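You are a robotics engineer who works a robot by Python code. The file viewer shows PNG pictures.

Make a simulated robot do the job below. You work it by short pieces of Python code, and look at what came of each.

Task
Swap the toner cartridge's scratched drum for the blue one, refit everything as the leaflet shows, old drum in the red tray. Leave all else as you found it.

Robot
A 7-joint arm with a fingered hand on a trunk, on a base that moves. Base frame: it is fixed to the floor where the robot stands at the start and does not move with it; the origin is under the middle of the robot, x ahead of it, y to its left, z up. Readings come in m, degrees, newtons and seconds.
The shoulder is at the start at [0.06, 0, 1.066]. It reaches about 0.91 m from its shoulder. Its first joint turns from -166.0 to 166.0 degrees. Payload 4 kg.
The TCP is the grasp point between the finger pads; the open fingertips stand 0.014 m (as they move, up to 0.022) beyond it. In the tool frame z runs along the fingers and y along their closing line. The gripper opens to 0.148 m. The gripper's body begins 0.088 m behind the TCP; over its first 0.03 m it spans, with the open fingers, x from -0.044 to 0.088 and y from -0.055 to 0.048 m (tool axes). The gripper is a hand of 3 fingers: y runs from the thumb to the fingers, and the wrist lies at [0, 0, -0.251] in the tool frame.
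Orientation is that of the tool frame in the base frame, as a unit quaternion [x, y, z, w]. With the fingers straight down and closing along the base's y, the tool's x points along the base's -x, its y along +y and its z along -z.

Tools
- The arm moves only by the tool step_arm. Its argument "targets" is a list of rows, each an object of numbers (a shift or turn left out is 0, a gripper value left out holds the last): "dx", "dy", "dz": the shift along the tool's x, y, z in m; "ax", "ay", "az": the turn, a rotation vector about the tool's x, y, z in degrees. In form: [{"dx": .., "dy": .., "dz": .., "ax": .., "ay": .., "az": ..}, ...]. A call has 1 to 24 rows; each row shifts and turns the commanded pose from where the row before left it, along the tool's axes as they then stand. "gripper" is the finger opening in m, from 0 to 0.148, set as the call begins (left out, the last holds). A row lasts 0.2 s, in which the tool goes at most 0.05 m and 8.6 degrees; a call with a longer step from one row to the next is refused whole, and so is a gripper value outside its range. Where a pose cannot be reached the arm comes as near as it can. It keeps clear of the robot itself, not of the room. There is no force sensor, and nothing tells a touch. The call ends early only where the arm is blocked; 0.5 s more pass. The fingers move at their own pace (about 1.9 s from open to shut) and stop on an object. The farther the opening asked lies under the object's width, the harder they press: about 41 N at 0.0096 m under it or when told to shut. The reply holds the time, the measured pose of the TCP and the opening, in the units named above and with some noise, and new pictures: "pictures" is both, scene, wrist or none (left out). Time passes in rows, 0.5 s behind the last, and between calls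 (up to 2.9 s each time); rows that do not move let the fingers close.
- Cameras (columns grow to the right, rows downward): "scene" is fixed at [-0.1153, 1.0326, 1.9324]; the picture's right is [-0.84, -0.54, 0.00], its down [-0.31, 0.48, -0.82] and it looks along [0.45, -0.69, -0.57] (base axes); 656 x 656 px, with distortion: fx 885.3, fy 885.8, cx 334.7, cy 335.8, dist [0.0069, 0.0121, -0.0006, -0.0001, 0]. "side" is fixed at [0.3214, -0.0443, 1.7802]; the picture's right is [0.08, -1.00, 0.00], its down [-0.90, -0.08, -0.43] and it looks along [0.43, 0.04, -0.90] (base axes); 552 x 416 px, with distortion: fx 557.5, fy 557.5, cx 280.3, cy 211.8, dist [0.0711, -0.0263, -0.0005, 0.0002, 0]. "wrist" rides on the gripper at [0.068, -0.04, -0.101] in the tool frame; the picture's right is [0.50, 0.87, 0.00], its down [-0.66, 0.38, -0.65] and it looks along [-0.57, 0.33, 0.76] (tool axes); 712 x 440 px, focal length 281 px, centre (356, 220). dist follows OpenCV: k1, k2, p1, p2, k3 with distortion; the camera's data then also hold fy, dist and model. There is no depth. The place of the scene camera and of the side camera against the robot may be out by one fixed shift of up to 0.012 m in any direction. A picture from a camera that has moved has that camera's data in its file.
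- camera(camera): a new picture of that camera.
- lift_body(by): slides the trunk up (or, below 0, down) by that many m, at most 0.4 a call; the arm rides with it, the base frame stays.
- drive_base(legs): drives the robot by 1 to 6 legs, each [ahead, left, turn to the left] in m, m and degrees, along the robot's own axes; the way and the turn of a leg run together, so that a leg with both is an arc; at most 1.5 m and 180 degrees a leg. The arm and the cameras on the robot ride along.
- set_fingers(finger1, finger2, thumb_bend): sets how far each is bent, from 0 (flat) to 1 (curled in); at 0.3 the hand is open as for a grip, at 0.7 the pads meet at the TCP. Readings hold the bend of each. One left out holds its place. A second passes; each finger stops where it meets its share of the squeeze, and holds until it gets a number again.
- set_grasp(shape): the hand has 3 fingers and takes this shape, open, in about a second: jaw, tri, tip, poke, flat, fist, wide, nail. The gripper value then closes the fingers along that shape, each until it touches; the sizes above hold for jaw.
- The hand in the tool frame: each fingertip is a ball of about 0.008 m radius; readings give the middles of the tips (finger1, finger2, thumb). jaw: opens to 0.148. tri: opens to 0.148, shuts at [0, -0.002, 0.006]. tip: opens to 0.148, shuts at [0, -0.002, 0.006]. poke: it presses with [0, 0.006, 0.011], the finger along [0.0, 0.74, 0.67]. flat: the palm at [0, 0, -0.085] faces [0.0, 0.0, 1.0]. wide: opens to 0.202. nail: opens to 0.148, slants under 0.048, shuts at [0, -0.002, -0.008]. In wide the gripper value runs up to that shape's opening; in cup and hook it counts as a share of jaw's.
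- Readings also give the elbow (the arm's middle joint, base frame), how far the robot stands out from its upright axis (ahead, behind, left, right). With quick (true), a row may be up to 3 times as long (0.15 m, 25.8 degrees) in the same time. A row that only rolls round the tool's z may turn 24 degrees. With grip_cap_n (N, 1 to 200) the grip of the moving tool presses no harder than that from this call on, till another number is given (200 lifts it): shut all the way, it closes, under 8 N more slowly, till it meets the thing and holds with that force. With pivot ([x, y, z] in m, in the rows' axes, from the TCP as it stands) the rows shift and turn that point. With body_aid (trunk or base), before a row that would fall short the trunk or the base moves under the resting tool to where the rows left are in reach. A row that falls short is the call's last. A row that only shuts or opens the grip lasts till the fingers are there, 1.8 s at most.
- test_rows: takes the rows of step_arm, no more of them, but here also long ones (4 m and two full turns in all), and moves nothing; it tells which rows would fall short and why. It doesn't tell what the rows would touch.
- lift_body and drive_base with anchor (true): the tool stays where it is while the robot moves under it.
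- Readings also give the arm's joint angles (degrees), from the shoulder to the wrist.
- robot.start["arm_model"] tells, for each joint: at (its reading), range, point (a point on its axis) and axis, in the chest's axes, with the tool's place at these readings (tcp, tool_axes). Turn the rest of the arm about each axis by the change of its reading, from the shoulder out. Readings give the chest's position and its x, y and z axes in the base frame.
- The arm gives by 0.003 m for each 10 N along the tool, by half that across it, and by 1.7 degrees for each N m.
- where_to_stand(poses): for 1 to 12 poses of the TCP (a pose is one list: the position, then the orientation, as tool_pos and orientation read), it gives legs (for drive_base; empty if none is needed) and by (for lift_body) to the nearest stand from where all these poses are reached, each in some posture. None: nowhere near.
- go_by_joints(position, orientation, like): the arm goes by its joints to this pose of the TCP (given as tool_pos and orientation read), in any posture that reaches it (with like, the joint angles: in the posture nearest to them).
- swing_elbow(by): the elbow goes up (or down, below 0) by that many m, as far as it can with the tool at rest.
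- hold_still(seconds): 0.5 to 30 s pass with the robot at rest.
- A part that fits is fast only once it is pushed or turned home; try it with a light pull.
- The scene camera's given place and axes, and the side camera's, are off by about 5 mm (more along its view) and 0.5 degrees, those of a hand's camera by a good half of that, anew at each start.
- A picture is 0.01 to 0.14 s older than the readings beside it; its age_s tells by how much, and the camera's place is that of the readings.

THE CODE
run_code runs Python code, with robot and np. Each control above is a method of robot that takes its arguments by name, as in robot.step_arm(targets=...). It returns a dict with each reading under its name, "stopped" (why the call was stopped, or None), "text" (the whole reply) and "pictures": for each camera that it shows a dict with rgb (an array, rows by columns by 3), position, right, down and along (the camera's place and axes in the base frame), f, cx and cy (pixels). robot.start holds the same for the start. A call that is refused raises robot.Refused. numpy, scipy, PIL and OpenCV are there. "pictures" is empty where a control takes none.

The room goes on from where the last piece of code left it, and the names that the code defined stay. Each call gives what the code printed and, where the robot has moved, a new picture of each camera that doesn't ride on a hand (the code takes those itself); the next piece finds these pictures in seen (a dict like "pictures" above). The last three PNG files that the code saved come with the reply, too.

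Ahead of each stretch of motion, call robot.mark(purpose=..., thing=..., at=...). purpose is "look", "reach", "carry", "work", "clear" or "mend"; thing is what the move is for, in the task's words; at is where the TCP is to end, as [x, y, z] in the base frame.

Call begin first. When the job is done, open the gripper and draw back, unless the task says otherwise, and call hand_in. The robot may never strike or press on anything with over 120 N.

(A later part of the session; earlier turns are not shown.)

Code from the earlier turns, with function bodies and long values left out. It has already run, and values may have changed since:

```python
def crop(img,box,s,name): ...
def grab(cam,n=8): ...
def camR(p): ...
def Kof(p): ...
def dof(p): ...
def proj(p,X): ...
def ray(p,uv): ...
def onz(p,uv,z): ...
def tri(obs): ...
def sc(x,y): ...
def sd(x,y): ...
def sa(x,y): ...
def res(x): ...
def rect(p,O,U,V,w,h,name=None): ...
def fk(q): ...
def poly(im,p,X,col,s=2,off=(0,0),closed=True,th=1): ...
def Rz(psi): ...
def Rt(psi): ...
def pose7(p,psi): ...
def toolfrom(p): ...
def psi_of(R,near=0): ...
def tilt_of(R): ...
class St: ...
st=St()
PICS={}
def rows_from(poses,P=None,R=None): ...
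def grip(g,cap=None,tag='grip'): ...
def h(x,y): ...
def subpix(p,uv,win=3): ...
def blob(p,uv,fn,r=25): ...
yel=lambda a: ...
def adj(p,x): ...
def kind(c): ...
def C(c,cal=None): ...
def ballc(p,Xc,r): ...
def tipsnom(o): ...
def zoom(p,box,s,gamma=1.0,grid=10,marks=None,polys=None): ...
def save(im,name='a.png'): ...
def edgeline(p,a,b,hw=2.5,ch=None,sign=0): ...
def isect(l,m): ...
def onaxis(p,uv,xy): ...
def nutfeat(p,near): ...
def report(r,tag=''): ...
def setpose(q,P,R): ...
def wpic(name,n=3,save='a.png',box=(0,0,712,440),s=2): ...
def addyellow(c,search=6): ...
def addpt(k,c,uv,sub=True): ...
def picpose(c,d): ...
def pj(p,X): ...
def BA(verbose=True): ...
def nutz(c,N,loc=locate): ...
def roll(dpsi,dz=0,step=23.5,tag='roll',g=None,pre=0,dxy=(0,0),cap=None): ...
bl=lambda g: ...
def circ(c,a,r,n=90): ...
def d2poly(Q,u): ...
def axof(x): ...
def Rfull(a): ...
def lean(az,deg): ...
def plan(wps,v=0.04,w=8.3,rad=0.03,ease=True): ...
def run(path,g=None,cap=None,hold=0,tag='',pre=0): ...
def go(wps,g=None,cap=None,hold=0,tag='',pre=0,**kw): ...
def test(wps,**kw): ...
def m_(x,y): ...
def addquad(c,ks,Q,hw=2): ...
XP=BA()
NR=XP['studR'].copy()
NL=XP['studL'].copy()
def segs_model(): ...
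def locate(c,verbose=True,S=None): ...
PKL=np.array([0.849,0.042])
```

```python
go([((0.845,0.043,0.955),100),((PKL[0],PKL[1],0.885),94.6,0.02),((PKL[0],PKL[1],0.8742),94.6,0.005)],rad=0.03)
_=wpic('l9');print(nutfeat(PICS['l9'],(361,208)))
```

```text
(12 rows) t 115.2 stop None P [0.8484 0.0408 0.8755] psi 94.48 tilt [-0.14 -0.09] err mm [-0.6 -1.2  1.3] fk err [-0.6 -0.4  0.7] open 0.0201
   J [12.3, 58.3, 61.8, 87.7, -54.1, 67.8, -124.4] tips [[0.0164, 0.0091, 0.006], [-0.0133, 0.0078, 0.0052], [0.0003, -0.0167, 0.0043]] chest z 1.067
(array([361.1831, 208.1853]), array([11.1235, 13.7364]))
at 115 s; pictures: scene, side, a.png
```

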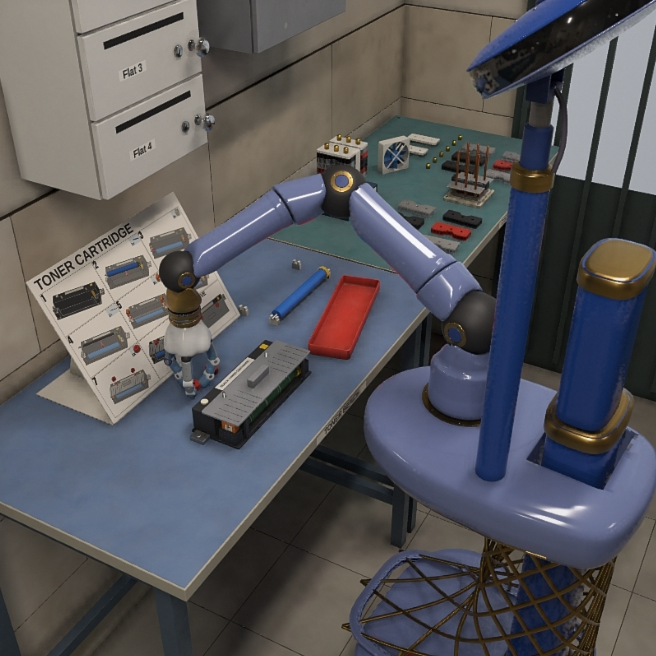

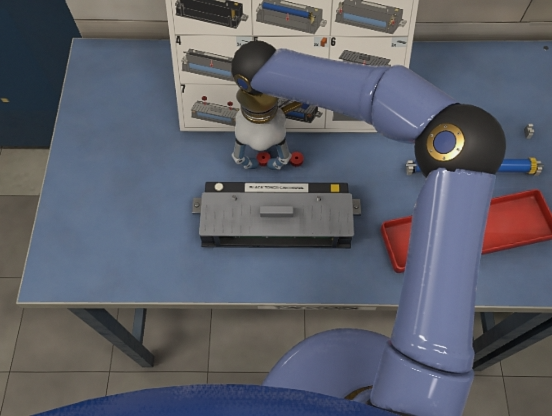

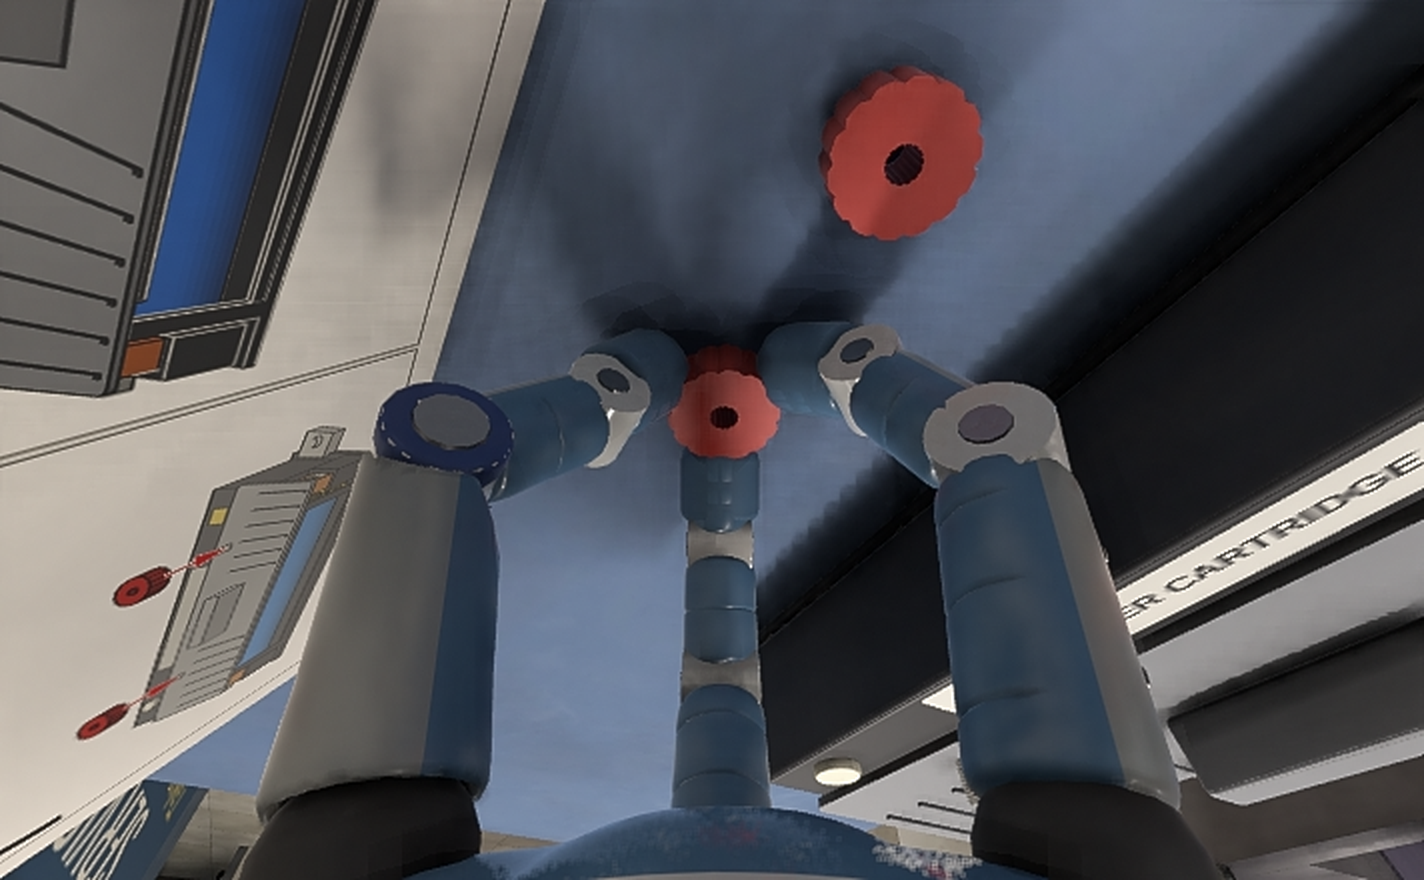

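```python
X,e=tri([(C('l9'),h(904,164)),(C('m7'),PICS['m7']['nut'])]);print('parked right nut top',X,e);PKR=X.copy()
p=C('l9');print('held nut top',onaxis(p,(361.2,208.2),p['P'][:2]))
save(np.vstack([np.hstack([zoom(PICS['w3'],(190,20,270,85),8),zoom(PICS['n1'],(235,80,315,145),8)]),np.hstack([zoom(PICS['w4'],(225,200,332,287),6)[:520,:640],zoom(PICS['n3'],(240,235,347,322),6)[:520,:640]])]))
```

```text
parked right nut top [ 0.8539 -0.0217  0.8729] [array([-1.1,  1.5]), array([-1. ,  0.6])]
held nut top (np.float64(0.8726), array([-1.8,  0. ]))
at 115 s; pictures: a.png
```

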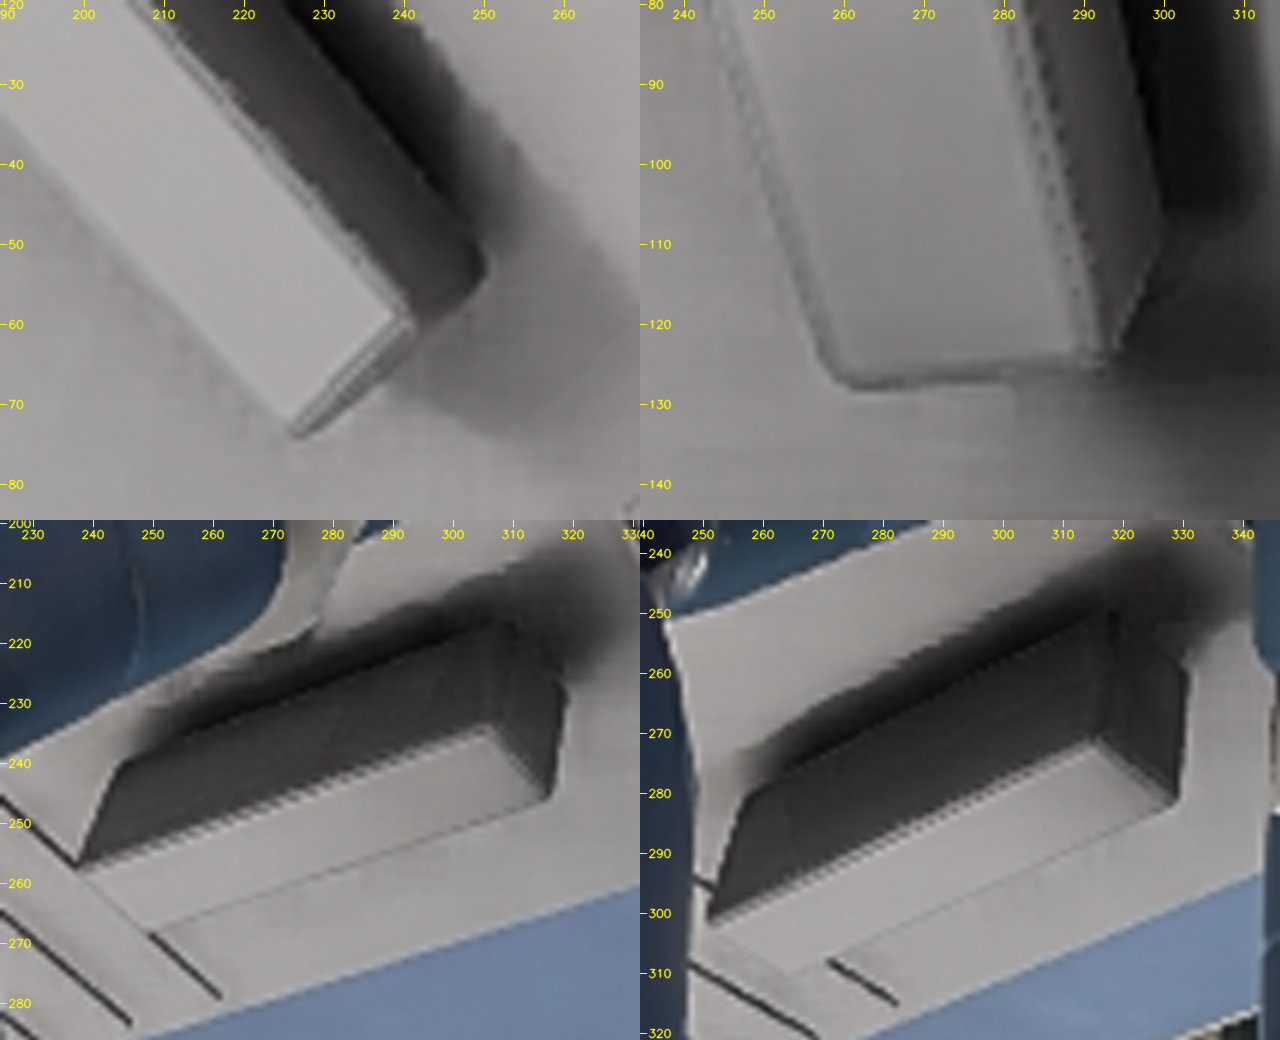

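```python
ZT=0.860
locate('n3')
hBR=tri([(C('w3'),(240.5,59.5)),(C('n1'),(292,124)),(C('w4'),(306,233.5)),(C('n3'),(315.5,271))]);hFR=tri([(C('w3'),(226.5,74)),(C('n1'),(258.5,128)),(C('w4'),(316.5,246)),(C('n3'),(329.5,282))])
print(hBR,hFR);zH=(hBR[0][2]+hFR[0][2])/2
hBL=(onz(C('w4'),(237.5,257),zH)+onz(C('n3'),(250.5,301.5),zH))/2;print(hBL)
O=(NL+NR)/2;O[2]=0;eb=(XP['labLB']+XP['labLF']-XP['labB']-XP['labF']);eb=eb/np.linalg.norm(eb)+(NL-NR)/np.linalg.norm(NL-NR);eb[2]=0;eb/=np.linalg.norm(eb);ea=np.cross(eb,[0,0,1]);YAW=np.degrees(np.arctan2(ea[1],ea[0]));print(O,ea,eb,YAW)
def toC(X): d=np.array(X)-O;return np.array([d@ea,d@eb,d[2]])
def frC(a,b,z): return O+a*ea+b*eb+np.array([0,0,z])
for k,X in dict(hBR=hBR[0],hFR=hFR[0],hBL=hBL,**{k:XP[k] for k in ['studL','studR','labF','labLB','yc','white','covFL','covFR','covBL','baseFL','screwL','screwR']}).items(): print(k,toC(X))
```

```text
located n3 [ 0.7495 -0.0669  0.9329] [ 0.1  0.5 -0.2] n 98 med res 0.1 cmd err [-0.1 -0.9 -2.6]
(array([ 0.7237, -0.0235,  0.9313]), [array([ 0.5, -0.5]), array([-0.6,  0.1]), array([0.2, 0.3]), array([-0.1, -0. ])]) (array([ 0.7116, -0.0248,  0.9315]), [array([-0.3,  0.5]), array([ 0.4, -0.1]), array([0. , 0.1]), array([-0.2, -0.2])])
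[0.72   0.0297 0.9314]
[0.7434 0.0052 0.    ] [ 0.9967  0.0808 -0.    ] [-0.0808  0.9967  0.    ] 4.637359883709373
hBR [-0.022  -0.027   0.9313]
hFR [-0.0342 -0.0274  0.9315]
hBL [-0.0213  0.0263  0.9314]
studL [-0.      0.072   0.9254]
studR [ 0.     -0.072   0.9252]
labF [ 0.0155 -0.055   0.9113]
labLB [0.0326 0.0548 0.9112]
yc [ 0.0239 -0.1015  0.9111]
white [0.0241 0.1006 0.9129]
covFL [-0.0673  0.1282  0.9123]
covFR [-0.0658 -0.13    0.9098]
covBL [0.0107 0.1288 0.9147]
baseFL [-0.0689  0.1308  0.8629]
screwL [0.0096 0.1435 0.8691]
screwR [ 0.0098 -0.1433  0.8687]
at 115 s; pictures: none, as the robot has not moved
```

```python
PSB=YAW+90  # thumb at the back
PSF=YAW-90  # thumb at the front
G=frC(-0.0323,0,0.930)+[0.0006,0.0008,0]
robot.mark(purpose="reach",thing="cover's handle",at=list(map(float,G)))
go([((PKL[0],PKL[1],0.965),PSB,0.03),((G[0],G[1],0.968),PSB),(G,PSB,0.012)],g=0.05,pre=1,rad=0.025)
_=wpic('c0');locate('c0');print(toC(PICS['c0']['P']))
```

```text
(11 rows) t 118.7 stop None P [0.7103 0.002  0.9318] psi 94.47 tilt [-0.1  -0.11] err mm [-1.5 -1.4  1.8] fk err [-0.5 -0.9  1.2] open 0.0509
   J [30.5, 38.5, 75.6, 118.5, -44.4, 59.6, -116.4] tips [[0.0275, 0.0173, 0.0064], [-0.0294, 0.0172, 0.0063], [0.0004, -0.0328, 0.0058]] chest z 1.0665
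  located c0 [0.7108 0.002  0.9314] [ 0.5 -0.1 -0.4] n 48 med res 0.1 cmd err [-1.  -1.4  1.4]
[-0.0327 -0.0006  0.9314]
at 119 s; pictures: scene, side, a.png
```

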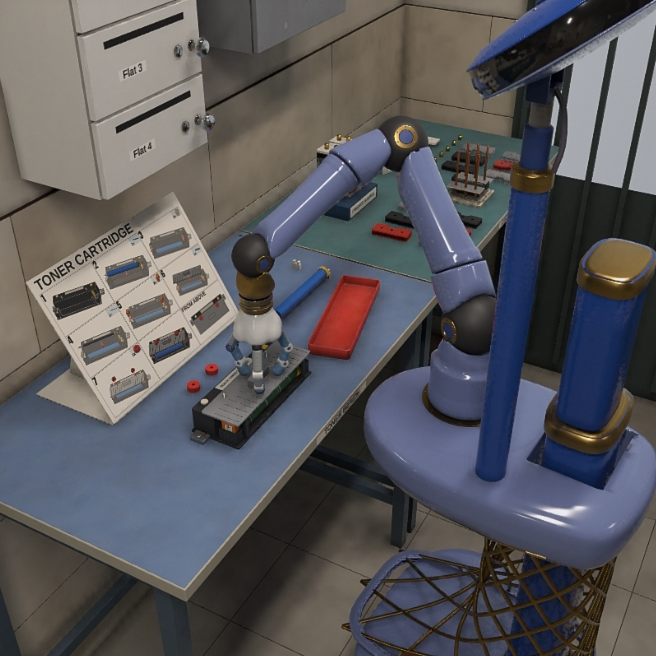

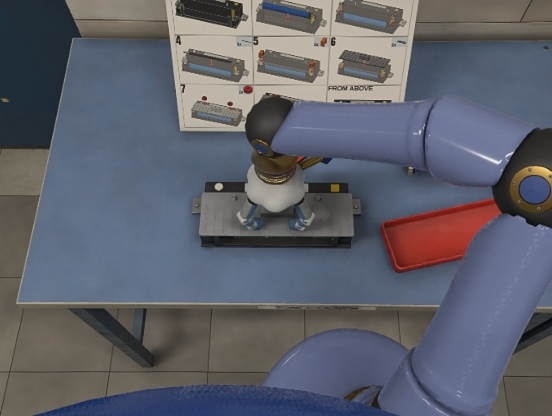

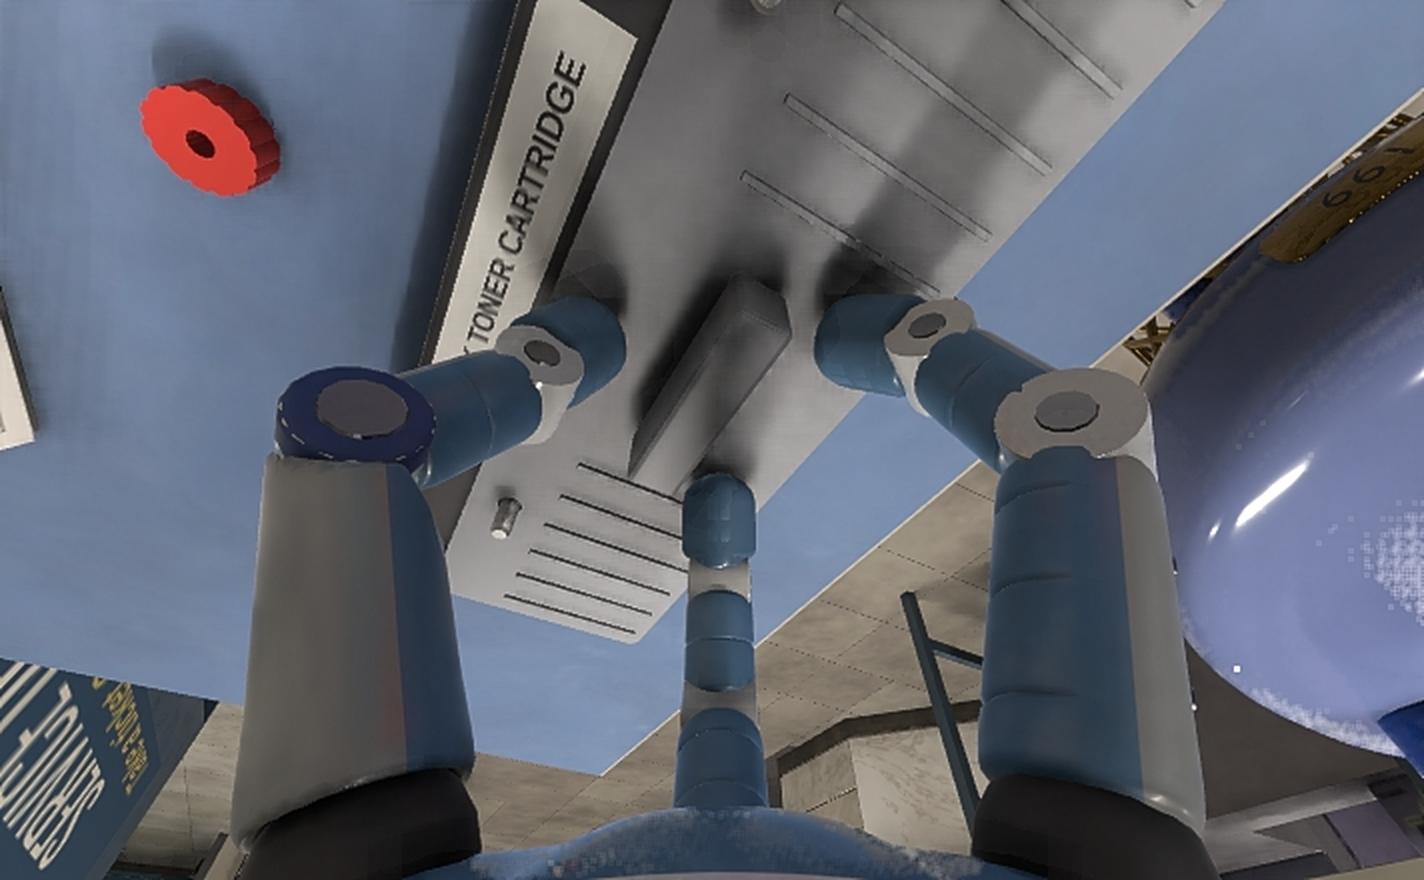

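```python
grip(0.0,cap=15)
_=wpic('c1',save='a.png');locate('c1');print(toC(PICS['c1']['P']))
robot.mark(purpose="carry",thing="cover, to the free left part of the bench",at=[0.72,0.255,0.882])
go([(st.P+[0,0,0.006],PSB,0.003),(st.P+[0,0,0.024],PSB,0.007)],rad=0.001)
_=wpic('c2',save='b.png');locate('c2');print(toC(PICS['c2']['P']))
```

```text
grip t 120.6 stop None P [0.7098 0.0022 0.932 ] psi 94.49 tilt [-0.09 -0.1 ] err mm [-2.  -1.2  2. ] fk err [-1.  -0.3  1.6] open 0.0181
   J [30.5, 38.4, 75.7, 118.6, -44.4, 59.5, -116.4] tips [[0.0139, 0.0079, 0.0059], [-0.0092, 0.0067, 0.006], [0.0001, -0.0188, 0.006]] chest z 1.0665
  located c1 [0.7104 0.0022 0.9317] [ 0.5  0.  -0.3] n 53 med res 0.1 cmd err [-1.5 -1.2  1.7]
[-0.0332 -0.0003  0.9317]
 (6 rows) t 122.2 stop None P [0.7118 0.0025 0.9556] psi 94.47 tilt [-0.1 -0.1] err mm [-0.  -0.9  1.6] fk err [-0.1 -0.4  1.3] open 0.0163
   J [33.0, 37.7, 79.7, 116.8, -42.4, 63.1, -117.7] tips [[0.0067, 0.0062, 0.0029], [-0.0045, 0.0069, 0.0034], [0.0001, -0.0183, 0.0057]] chest z 1.0665
  located c2 [0.7114 0.0019 0.9551] [-0.3 -0.6 -0.6] n 74 med res 0.1 cmd err [-0.4 -1.5  1.1]
[-0.0321 -0.0007  0.9551]
at 122 s; pictures: scene, side, a.png, b.png
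```

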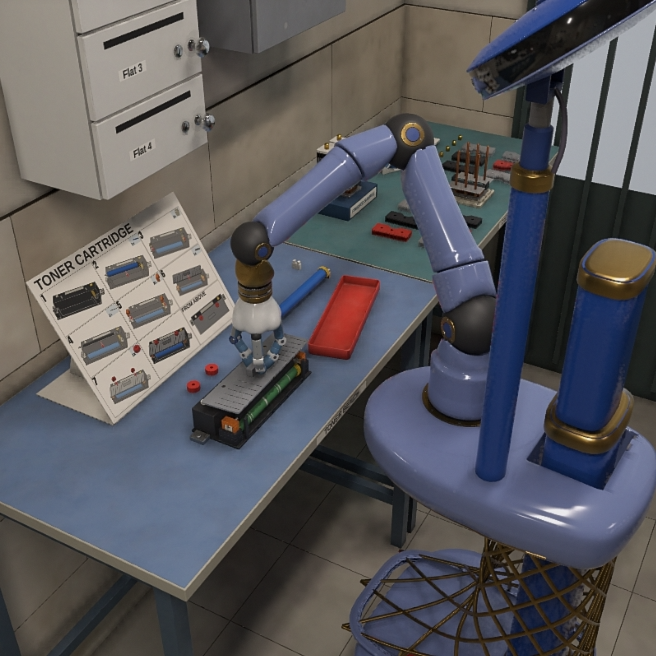

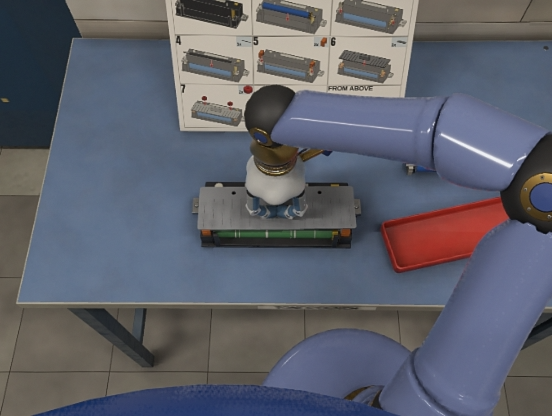

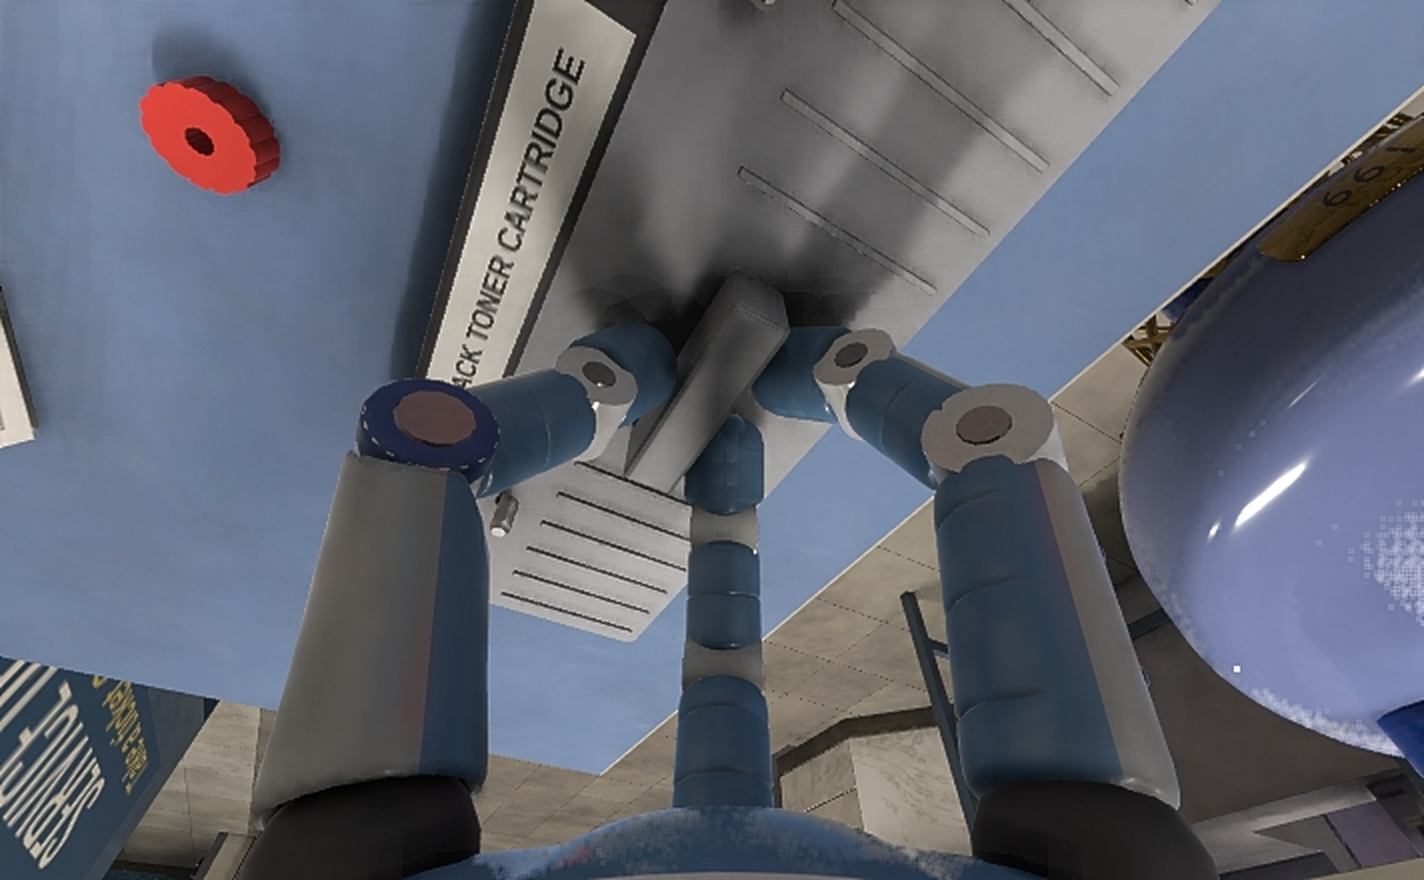

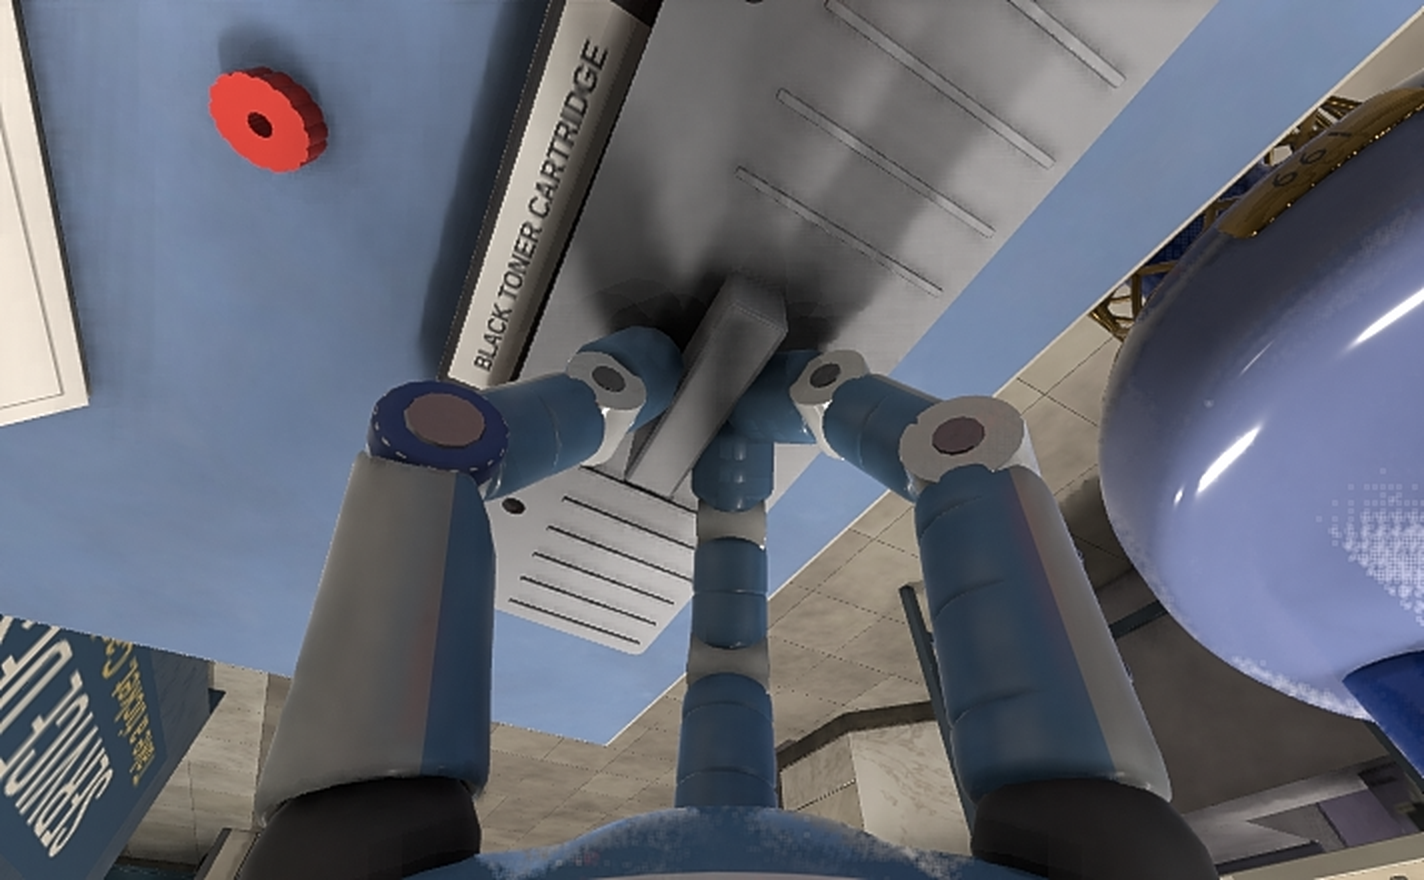

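```python
PKC=np.array([0.72,0.255])
go([((0.713,0.06,0.975),PSB-12),((PKC[0],PKC[1],0.965),PSB-90),((PKC[0],PKC[1],0.892),PSB-90,0.022),((PKC[0],PKC[1],0.8795),PSB-90,0.005)],rad=0.03,v=0.03,w=7)
_=wpic('c3')
S3=grab('scene',10);PICS['S3']=S3;D3=grab('side',10);PICS['D3']=D3
save(zoom(S3,(185,335,320,455),9,0.7),'b.png');save(zoom(D3,(185,170,370,260),8,0.7),'c.png')
```

```text
(19 rows) t 126.6 stop None P [0.719  0.254  0.8804] psi 4.69 tilt [0.04 0.02] err mm [-1.  -1.   0.9] fk err [-0.7 -0.9  0.2] open 0.0163
   J [-26.2, 52.3, 42.6, 78.6, -36.8, 63.2, -20.2] tips [[0.0067, 0.0062, 0.0029], [-0.004, 0.0058, 0.0039], [0.0004, -0.0176, 0.0043]] chest z 1.0652
at 127 s; pictures: scene, side, a.png, b.png, c.png
```

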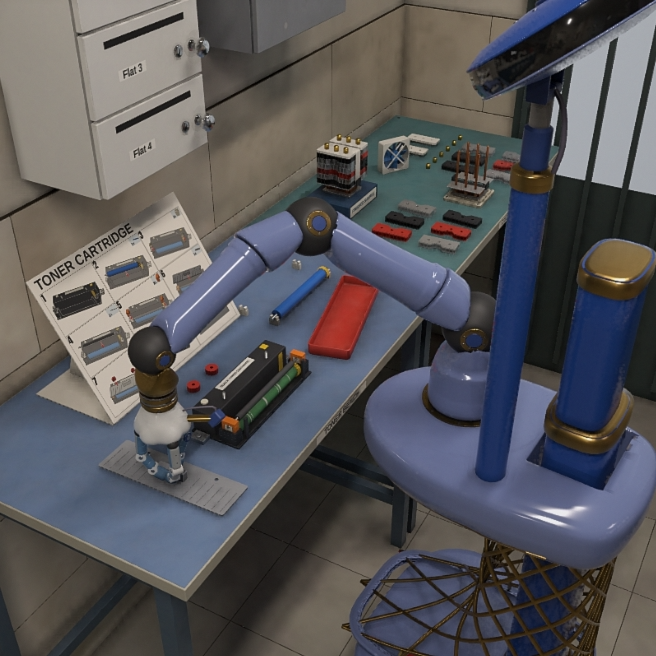

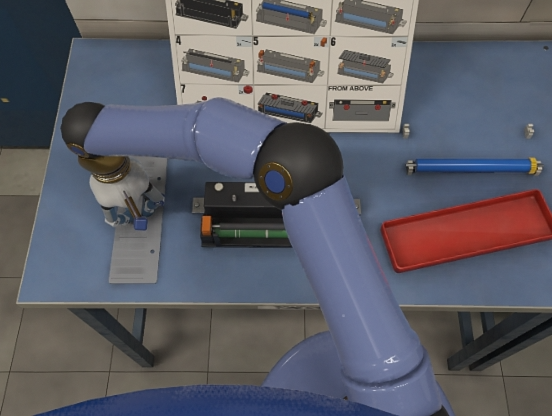

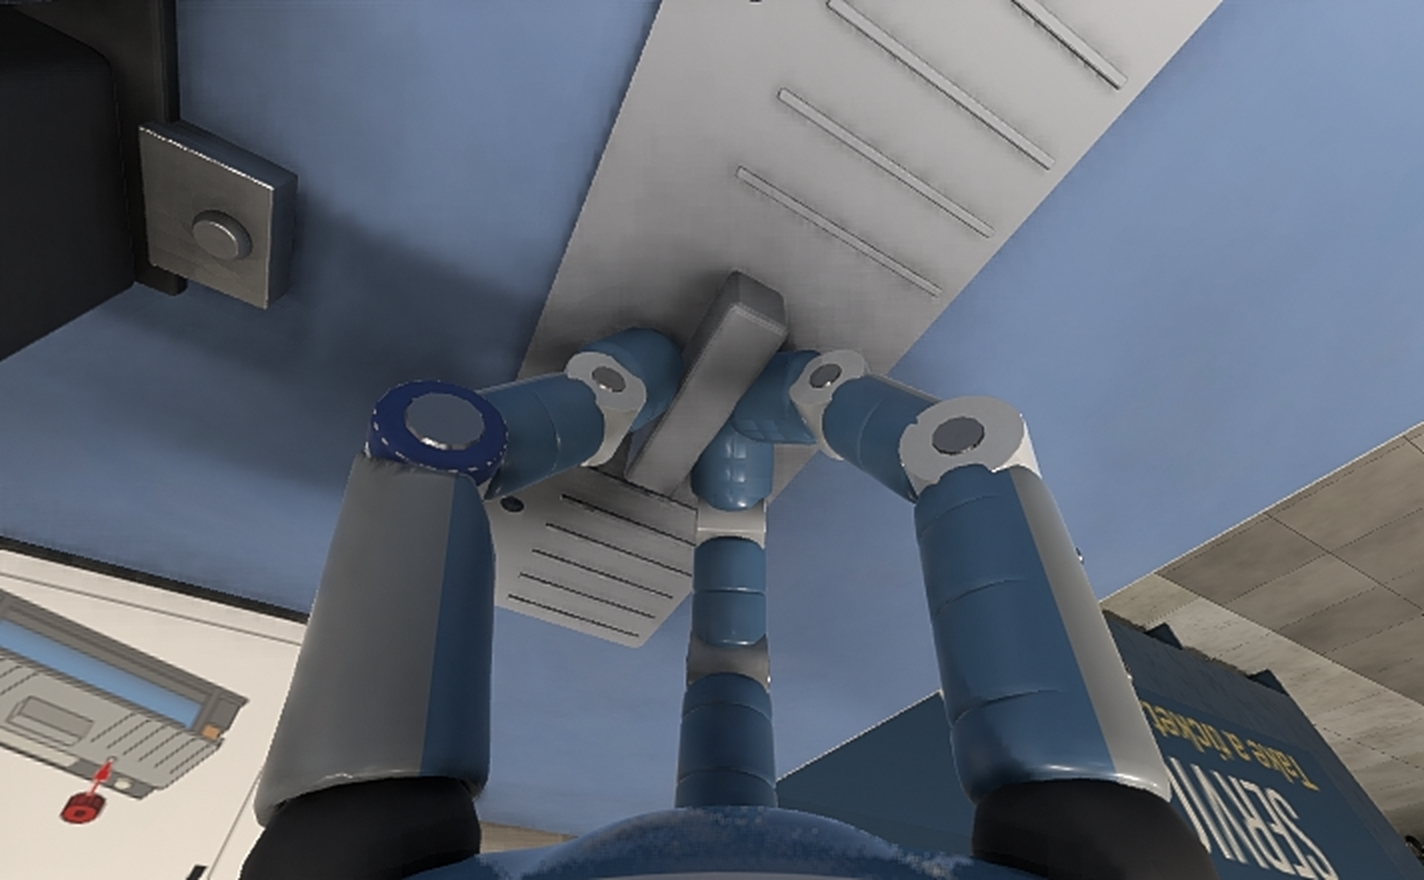

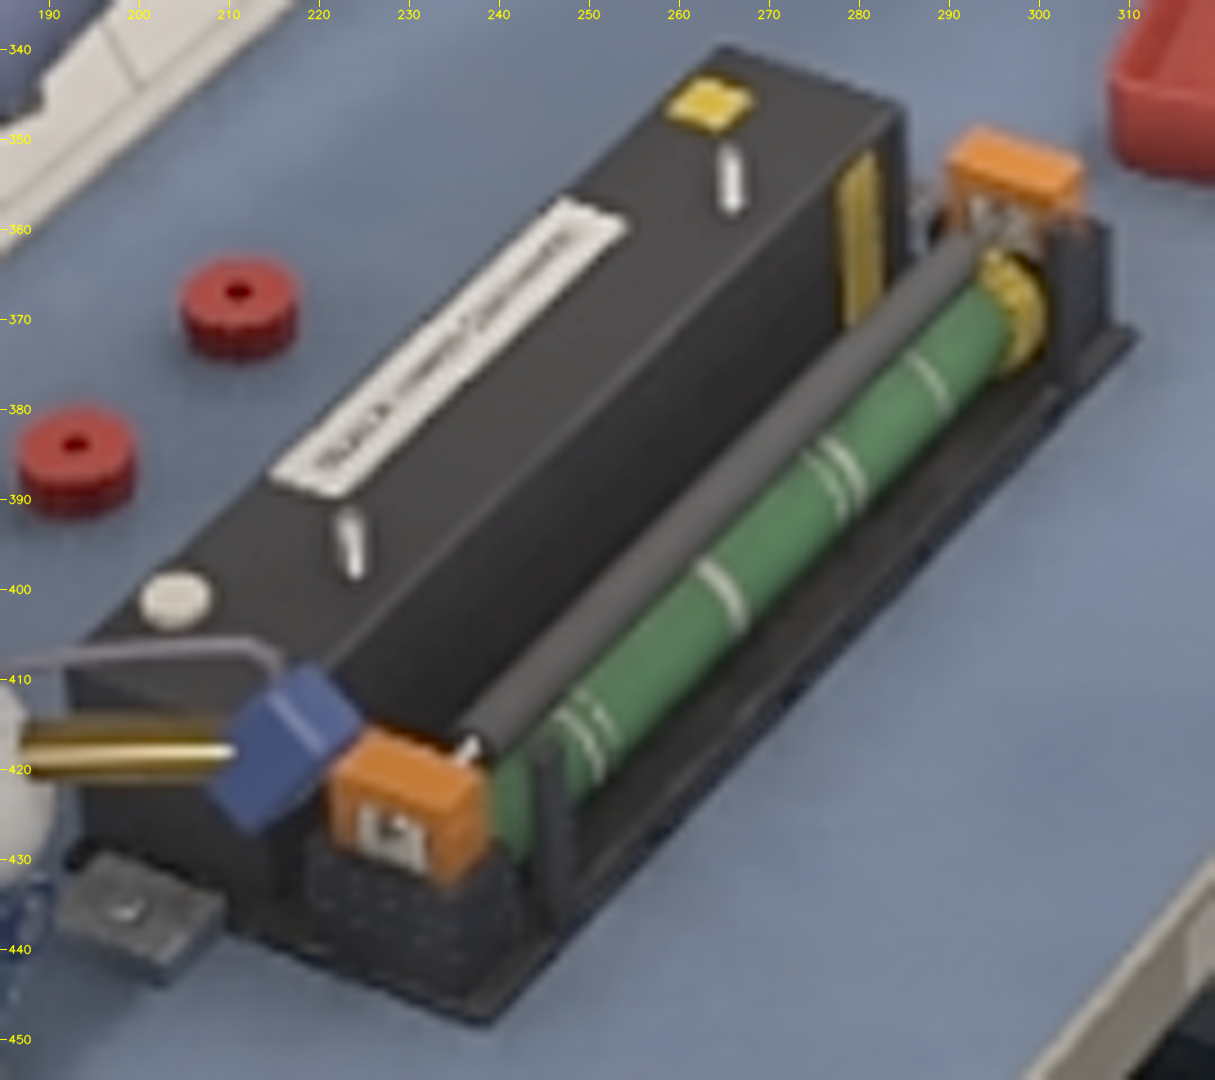

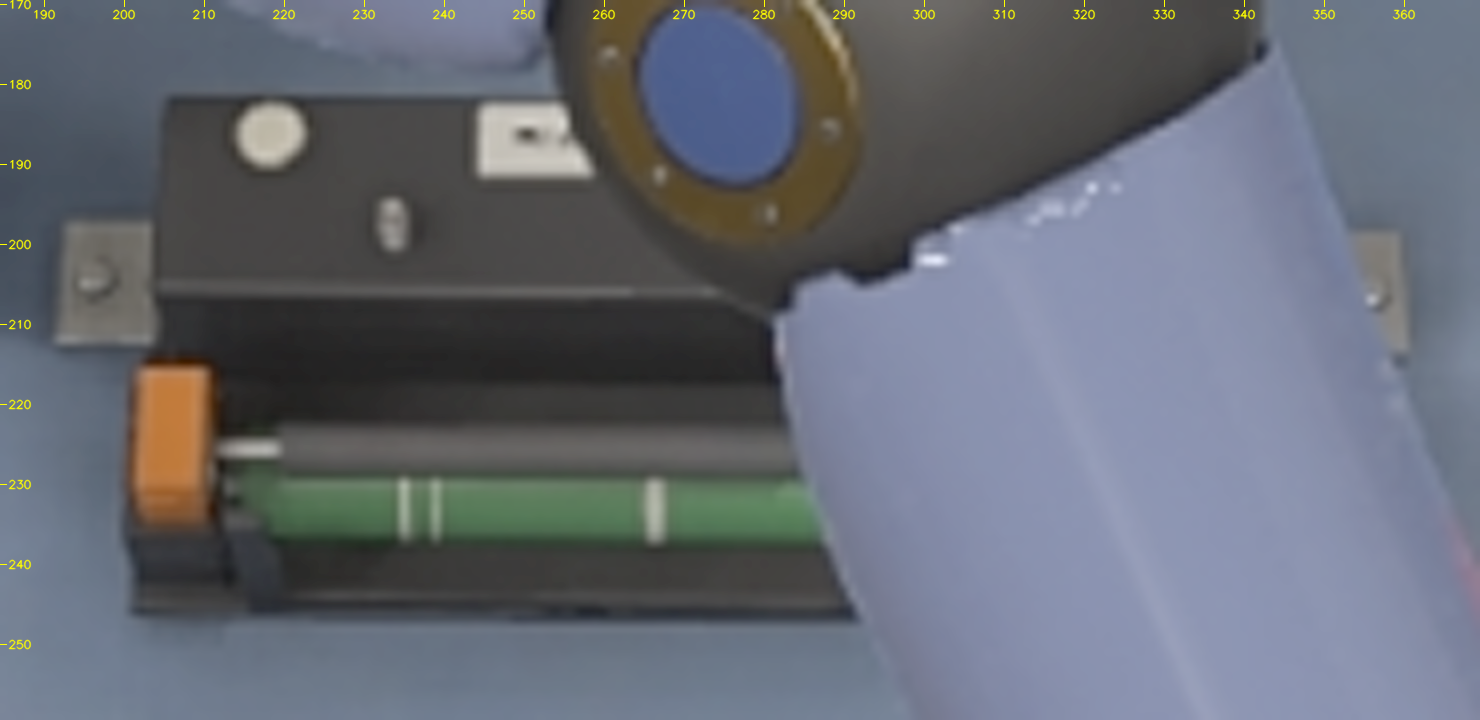

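```python
for nm,a,b in [('BL',(221,420.5),(201.8,215.3)),('BR',(226.5,415.5),(211,215.3)),('FR',(238.5,419.5),(210.5,230.5)),('FL',(234,425),(201.5,230.5)),('rollL',(238.5,415),(219.5,225.5)),('hopFL',(214.5,415),(204.5,206))]:
    X,e=tri([(C('S3'),a),(C('D3'),b)]);print(nm,toC(X),e)
G=frC(-0.042,0.12,0.955)
robot.mark(purpose="reach",thing="left orange clip",at=[float(G[0]),float(G[1]),0.911])
PSI=YAW
go([((PKC[0],PKC[1],0.955),PSI,0.025),(G,PSI)],g=0.045,pre=1,rad=0.035)
_=wpic('k0');locate('k0')
save(zoom(PICS['k0'],(270,90,450,240),7,0.7),'b.png')
```

```text
BL [-0.0298  0.1259  0.907 ] [array([-0.2, -0.1]), array([0.1, 0.3])]
BR [-0.0304  0.1101  0.9075] [array([-0.4, -0.2]), array([0.1, 0.5])]
FR [-0.0572  0.1095  0.9078] [array([0.2, 0.1]), array([-0.1, -0.3])]
FL [-0.0572  0.1247  0.9065] [array([0., 0.]), array([-0., -0.])]
rollL [-0.0468  0.0952  0.904 ] [array([-0., -0.]), array([0., 0.])]
hopFL [-0.0135  0.1221  0.9103] [array([-0.1, -0.1]), array([0. , 0.2])]
 (8 rows) t 129.7 stop None P [0.6913 0.1208 0.9564] psi 4.60 tilt [0.21 0.2 ] err mm [-0.6 -0.6  1.4] fk err [-0.6  0.2  0.5] open 0.0447
   J [-2.9, 29.3, 52.0, 105.5, -26.9, 58.2, -28.6] tips [[0.0258, 0.015, 0.0057], [-0.0261, 0.0152, 0.006], [-0.0004, -0.0307, 0.0061]] chest z 1.0651
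  located k0 [0.69   0.1212 0.9561] [-1.3  0.4 -0.3] n 77 med res 0.19 cmd err [-1.8 -0.2  1.1]
at 130 s; pictures: scene, side, a.png, b.png
```

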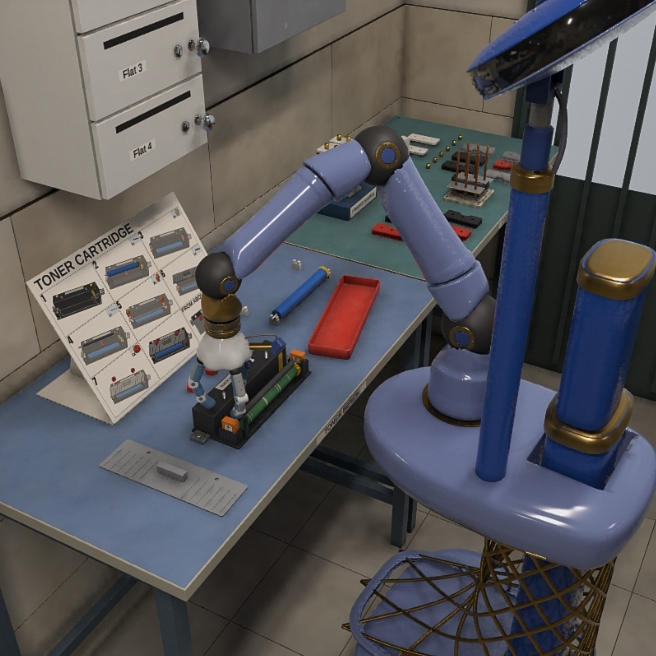

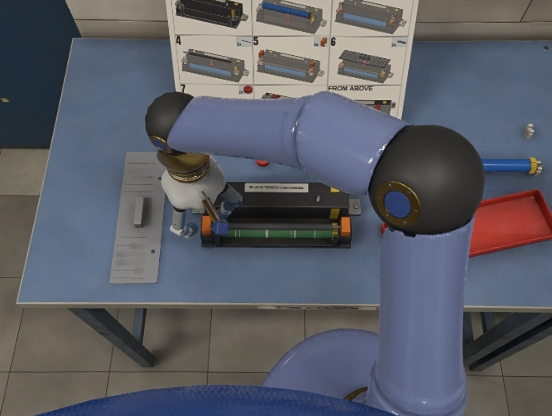

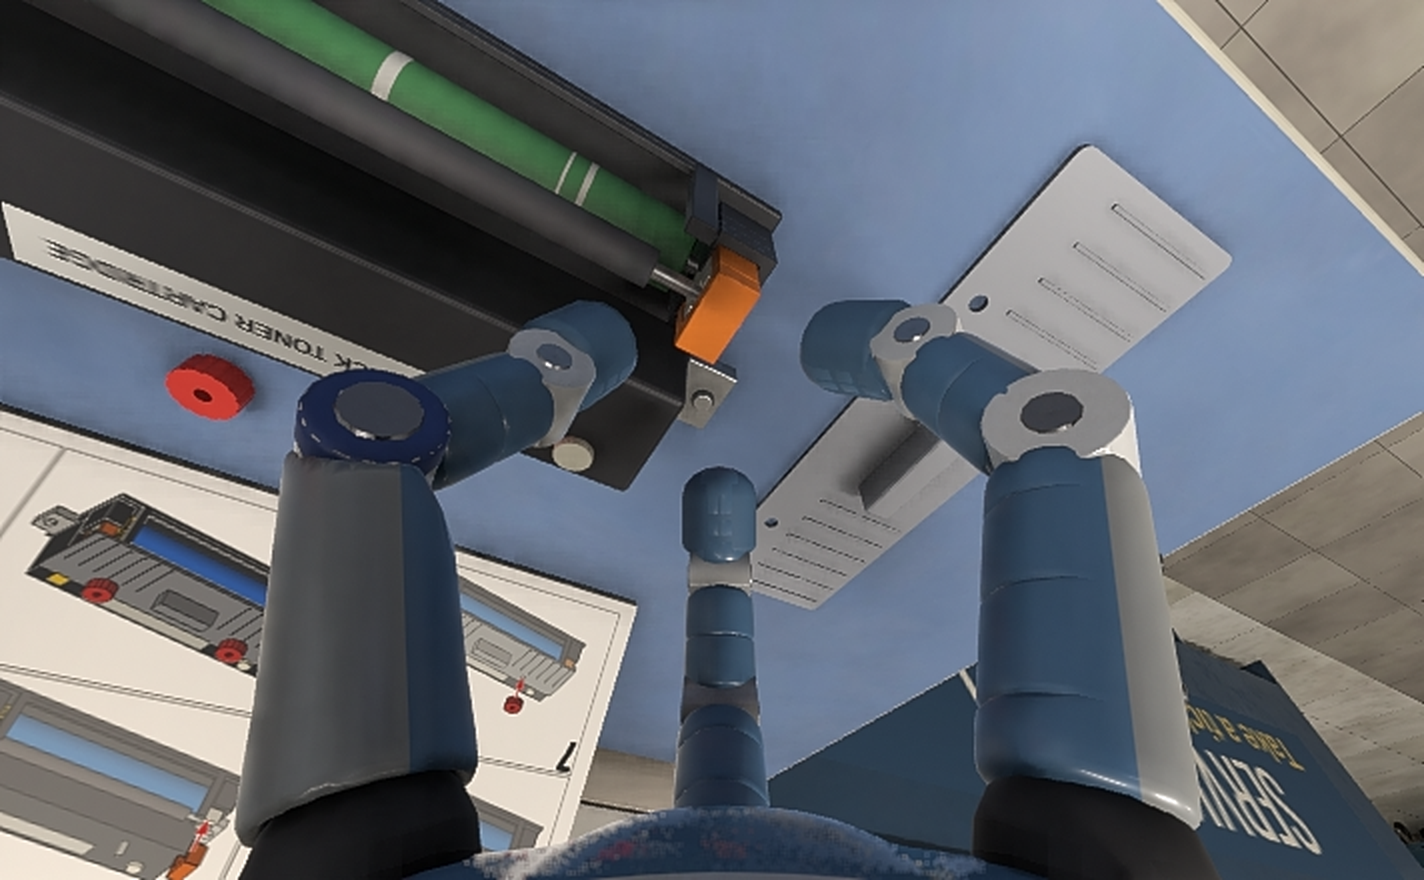

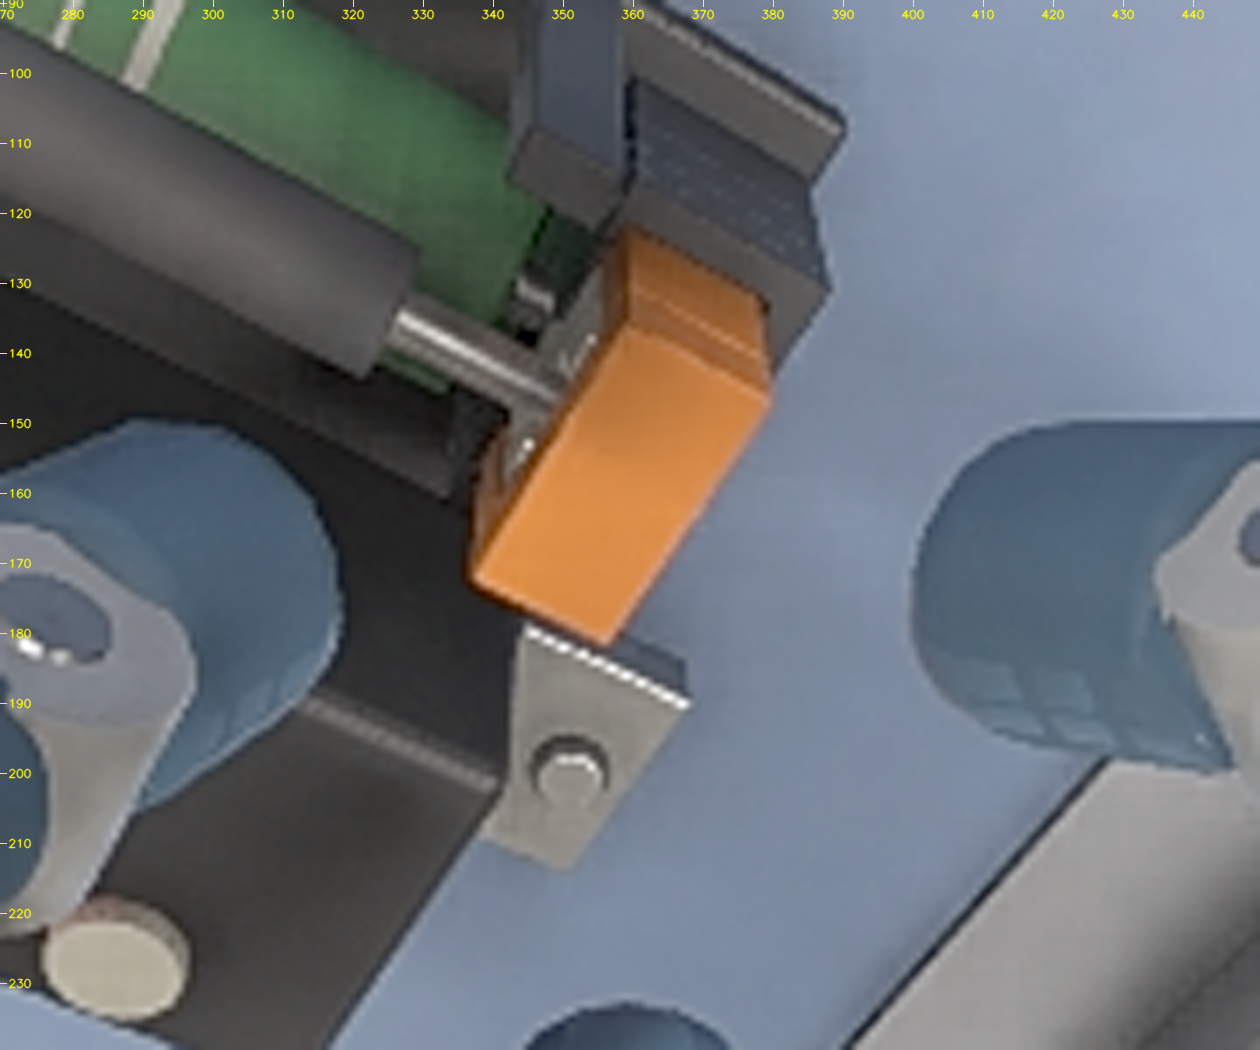

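```python
LBc=XP['leafLB'];RBc=XP['leafRB'];uL=(RBc-LBc);WL=np.linalg.norm(uL);uL/=WL;nL=np.cross([0,0,1],uL);vL=nL*np.cos(np.radians(60))+np.array([0,0,1])*np.sin(np.radians(60))
def leaf(c,x0,x1,y0,y1,s=5000): return rect(C(c),LBc+uL*x0+vL*y1,uL*(x1-x0),-vL*(y1-y0),int((x1-x0)*s),int((y1-y0)*s))
a=leaf('m4',0.0,0.29,0.085,0.19);b=leaf('w2',0.13,0.42,0.09,0.28)
save(np.vstack([a,b[:,:a.shape[1]]]),'a.png')
D4=grab('side',10);PICS['D4']=D4;S4=grab('scene',10);PICS['S4']=S4
save(np.hstack([zoom(S4,(212,405,252,450),18,0.7,5),zoom(S3,(280,340,320,385),18,0.7,5)]),'b.png')
save(np.hstack([zoom(D4,(315,200,365,255),15,0.7,5),zoom(PICS['k0'],(330,110,385,179),12,0.5,5)[:825]]),'c.png')
```

```text
at 130 s; pictures: a.png, b.png, c.png
```

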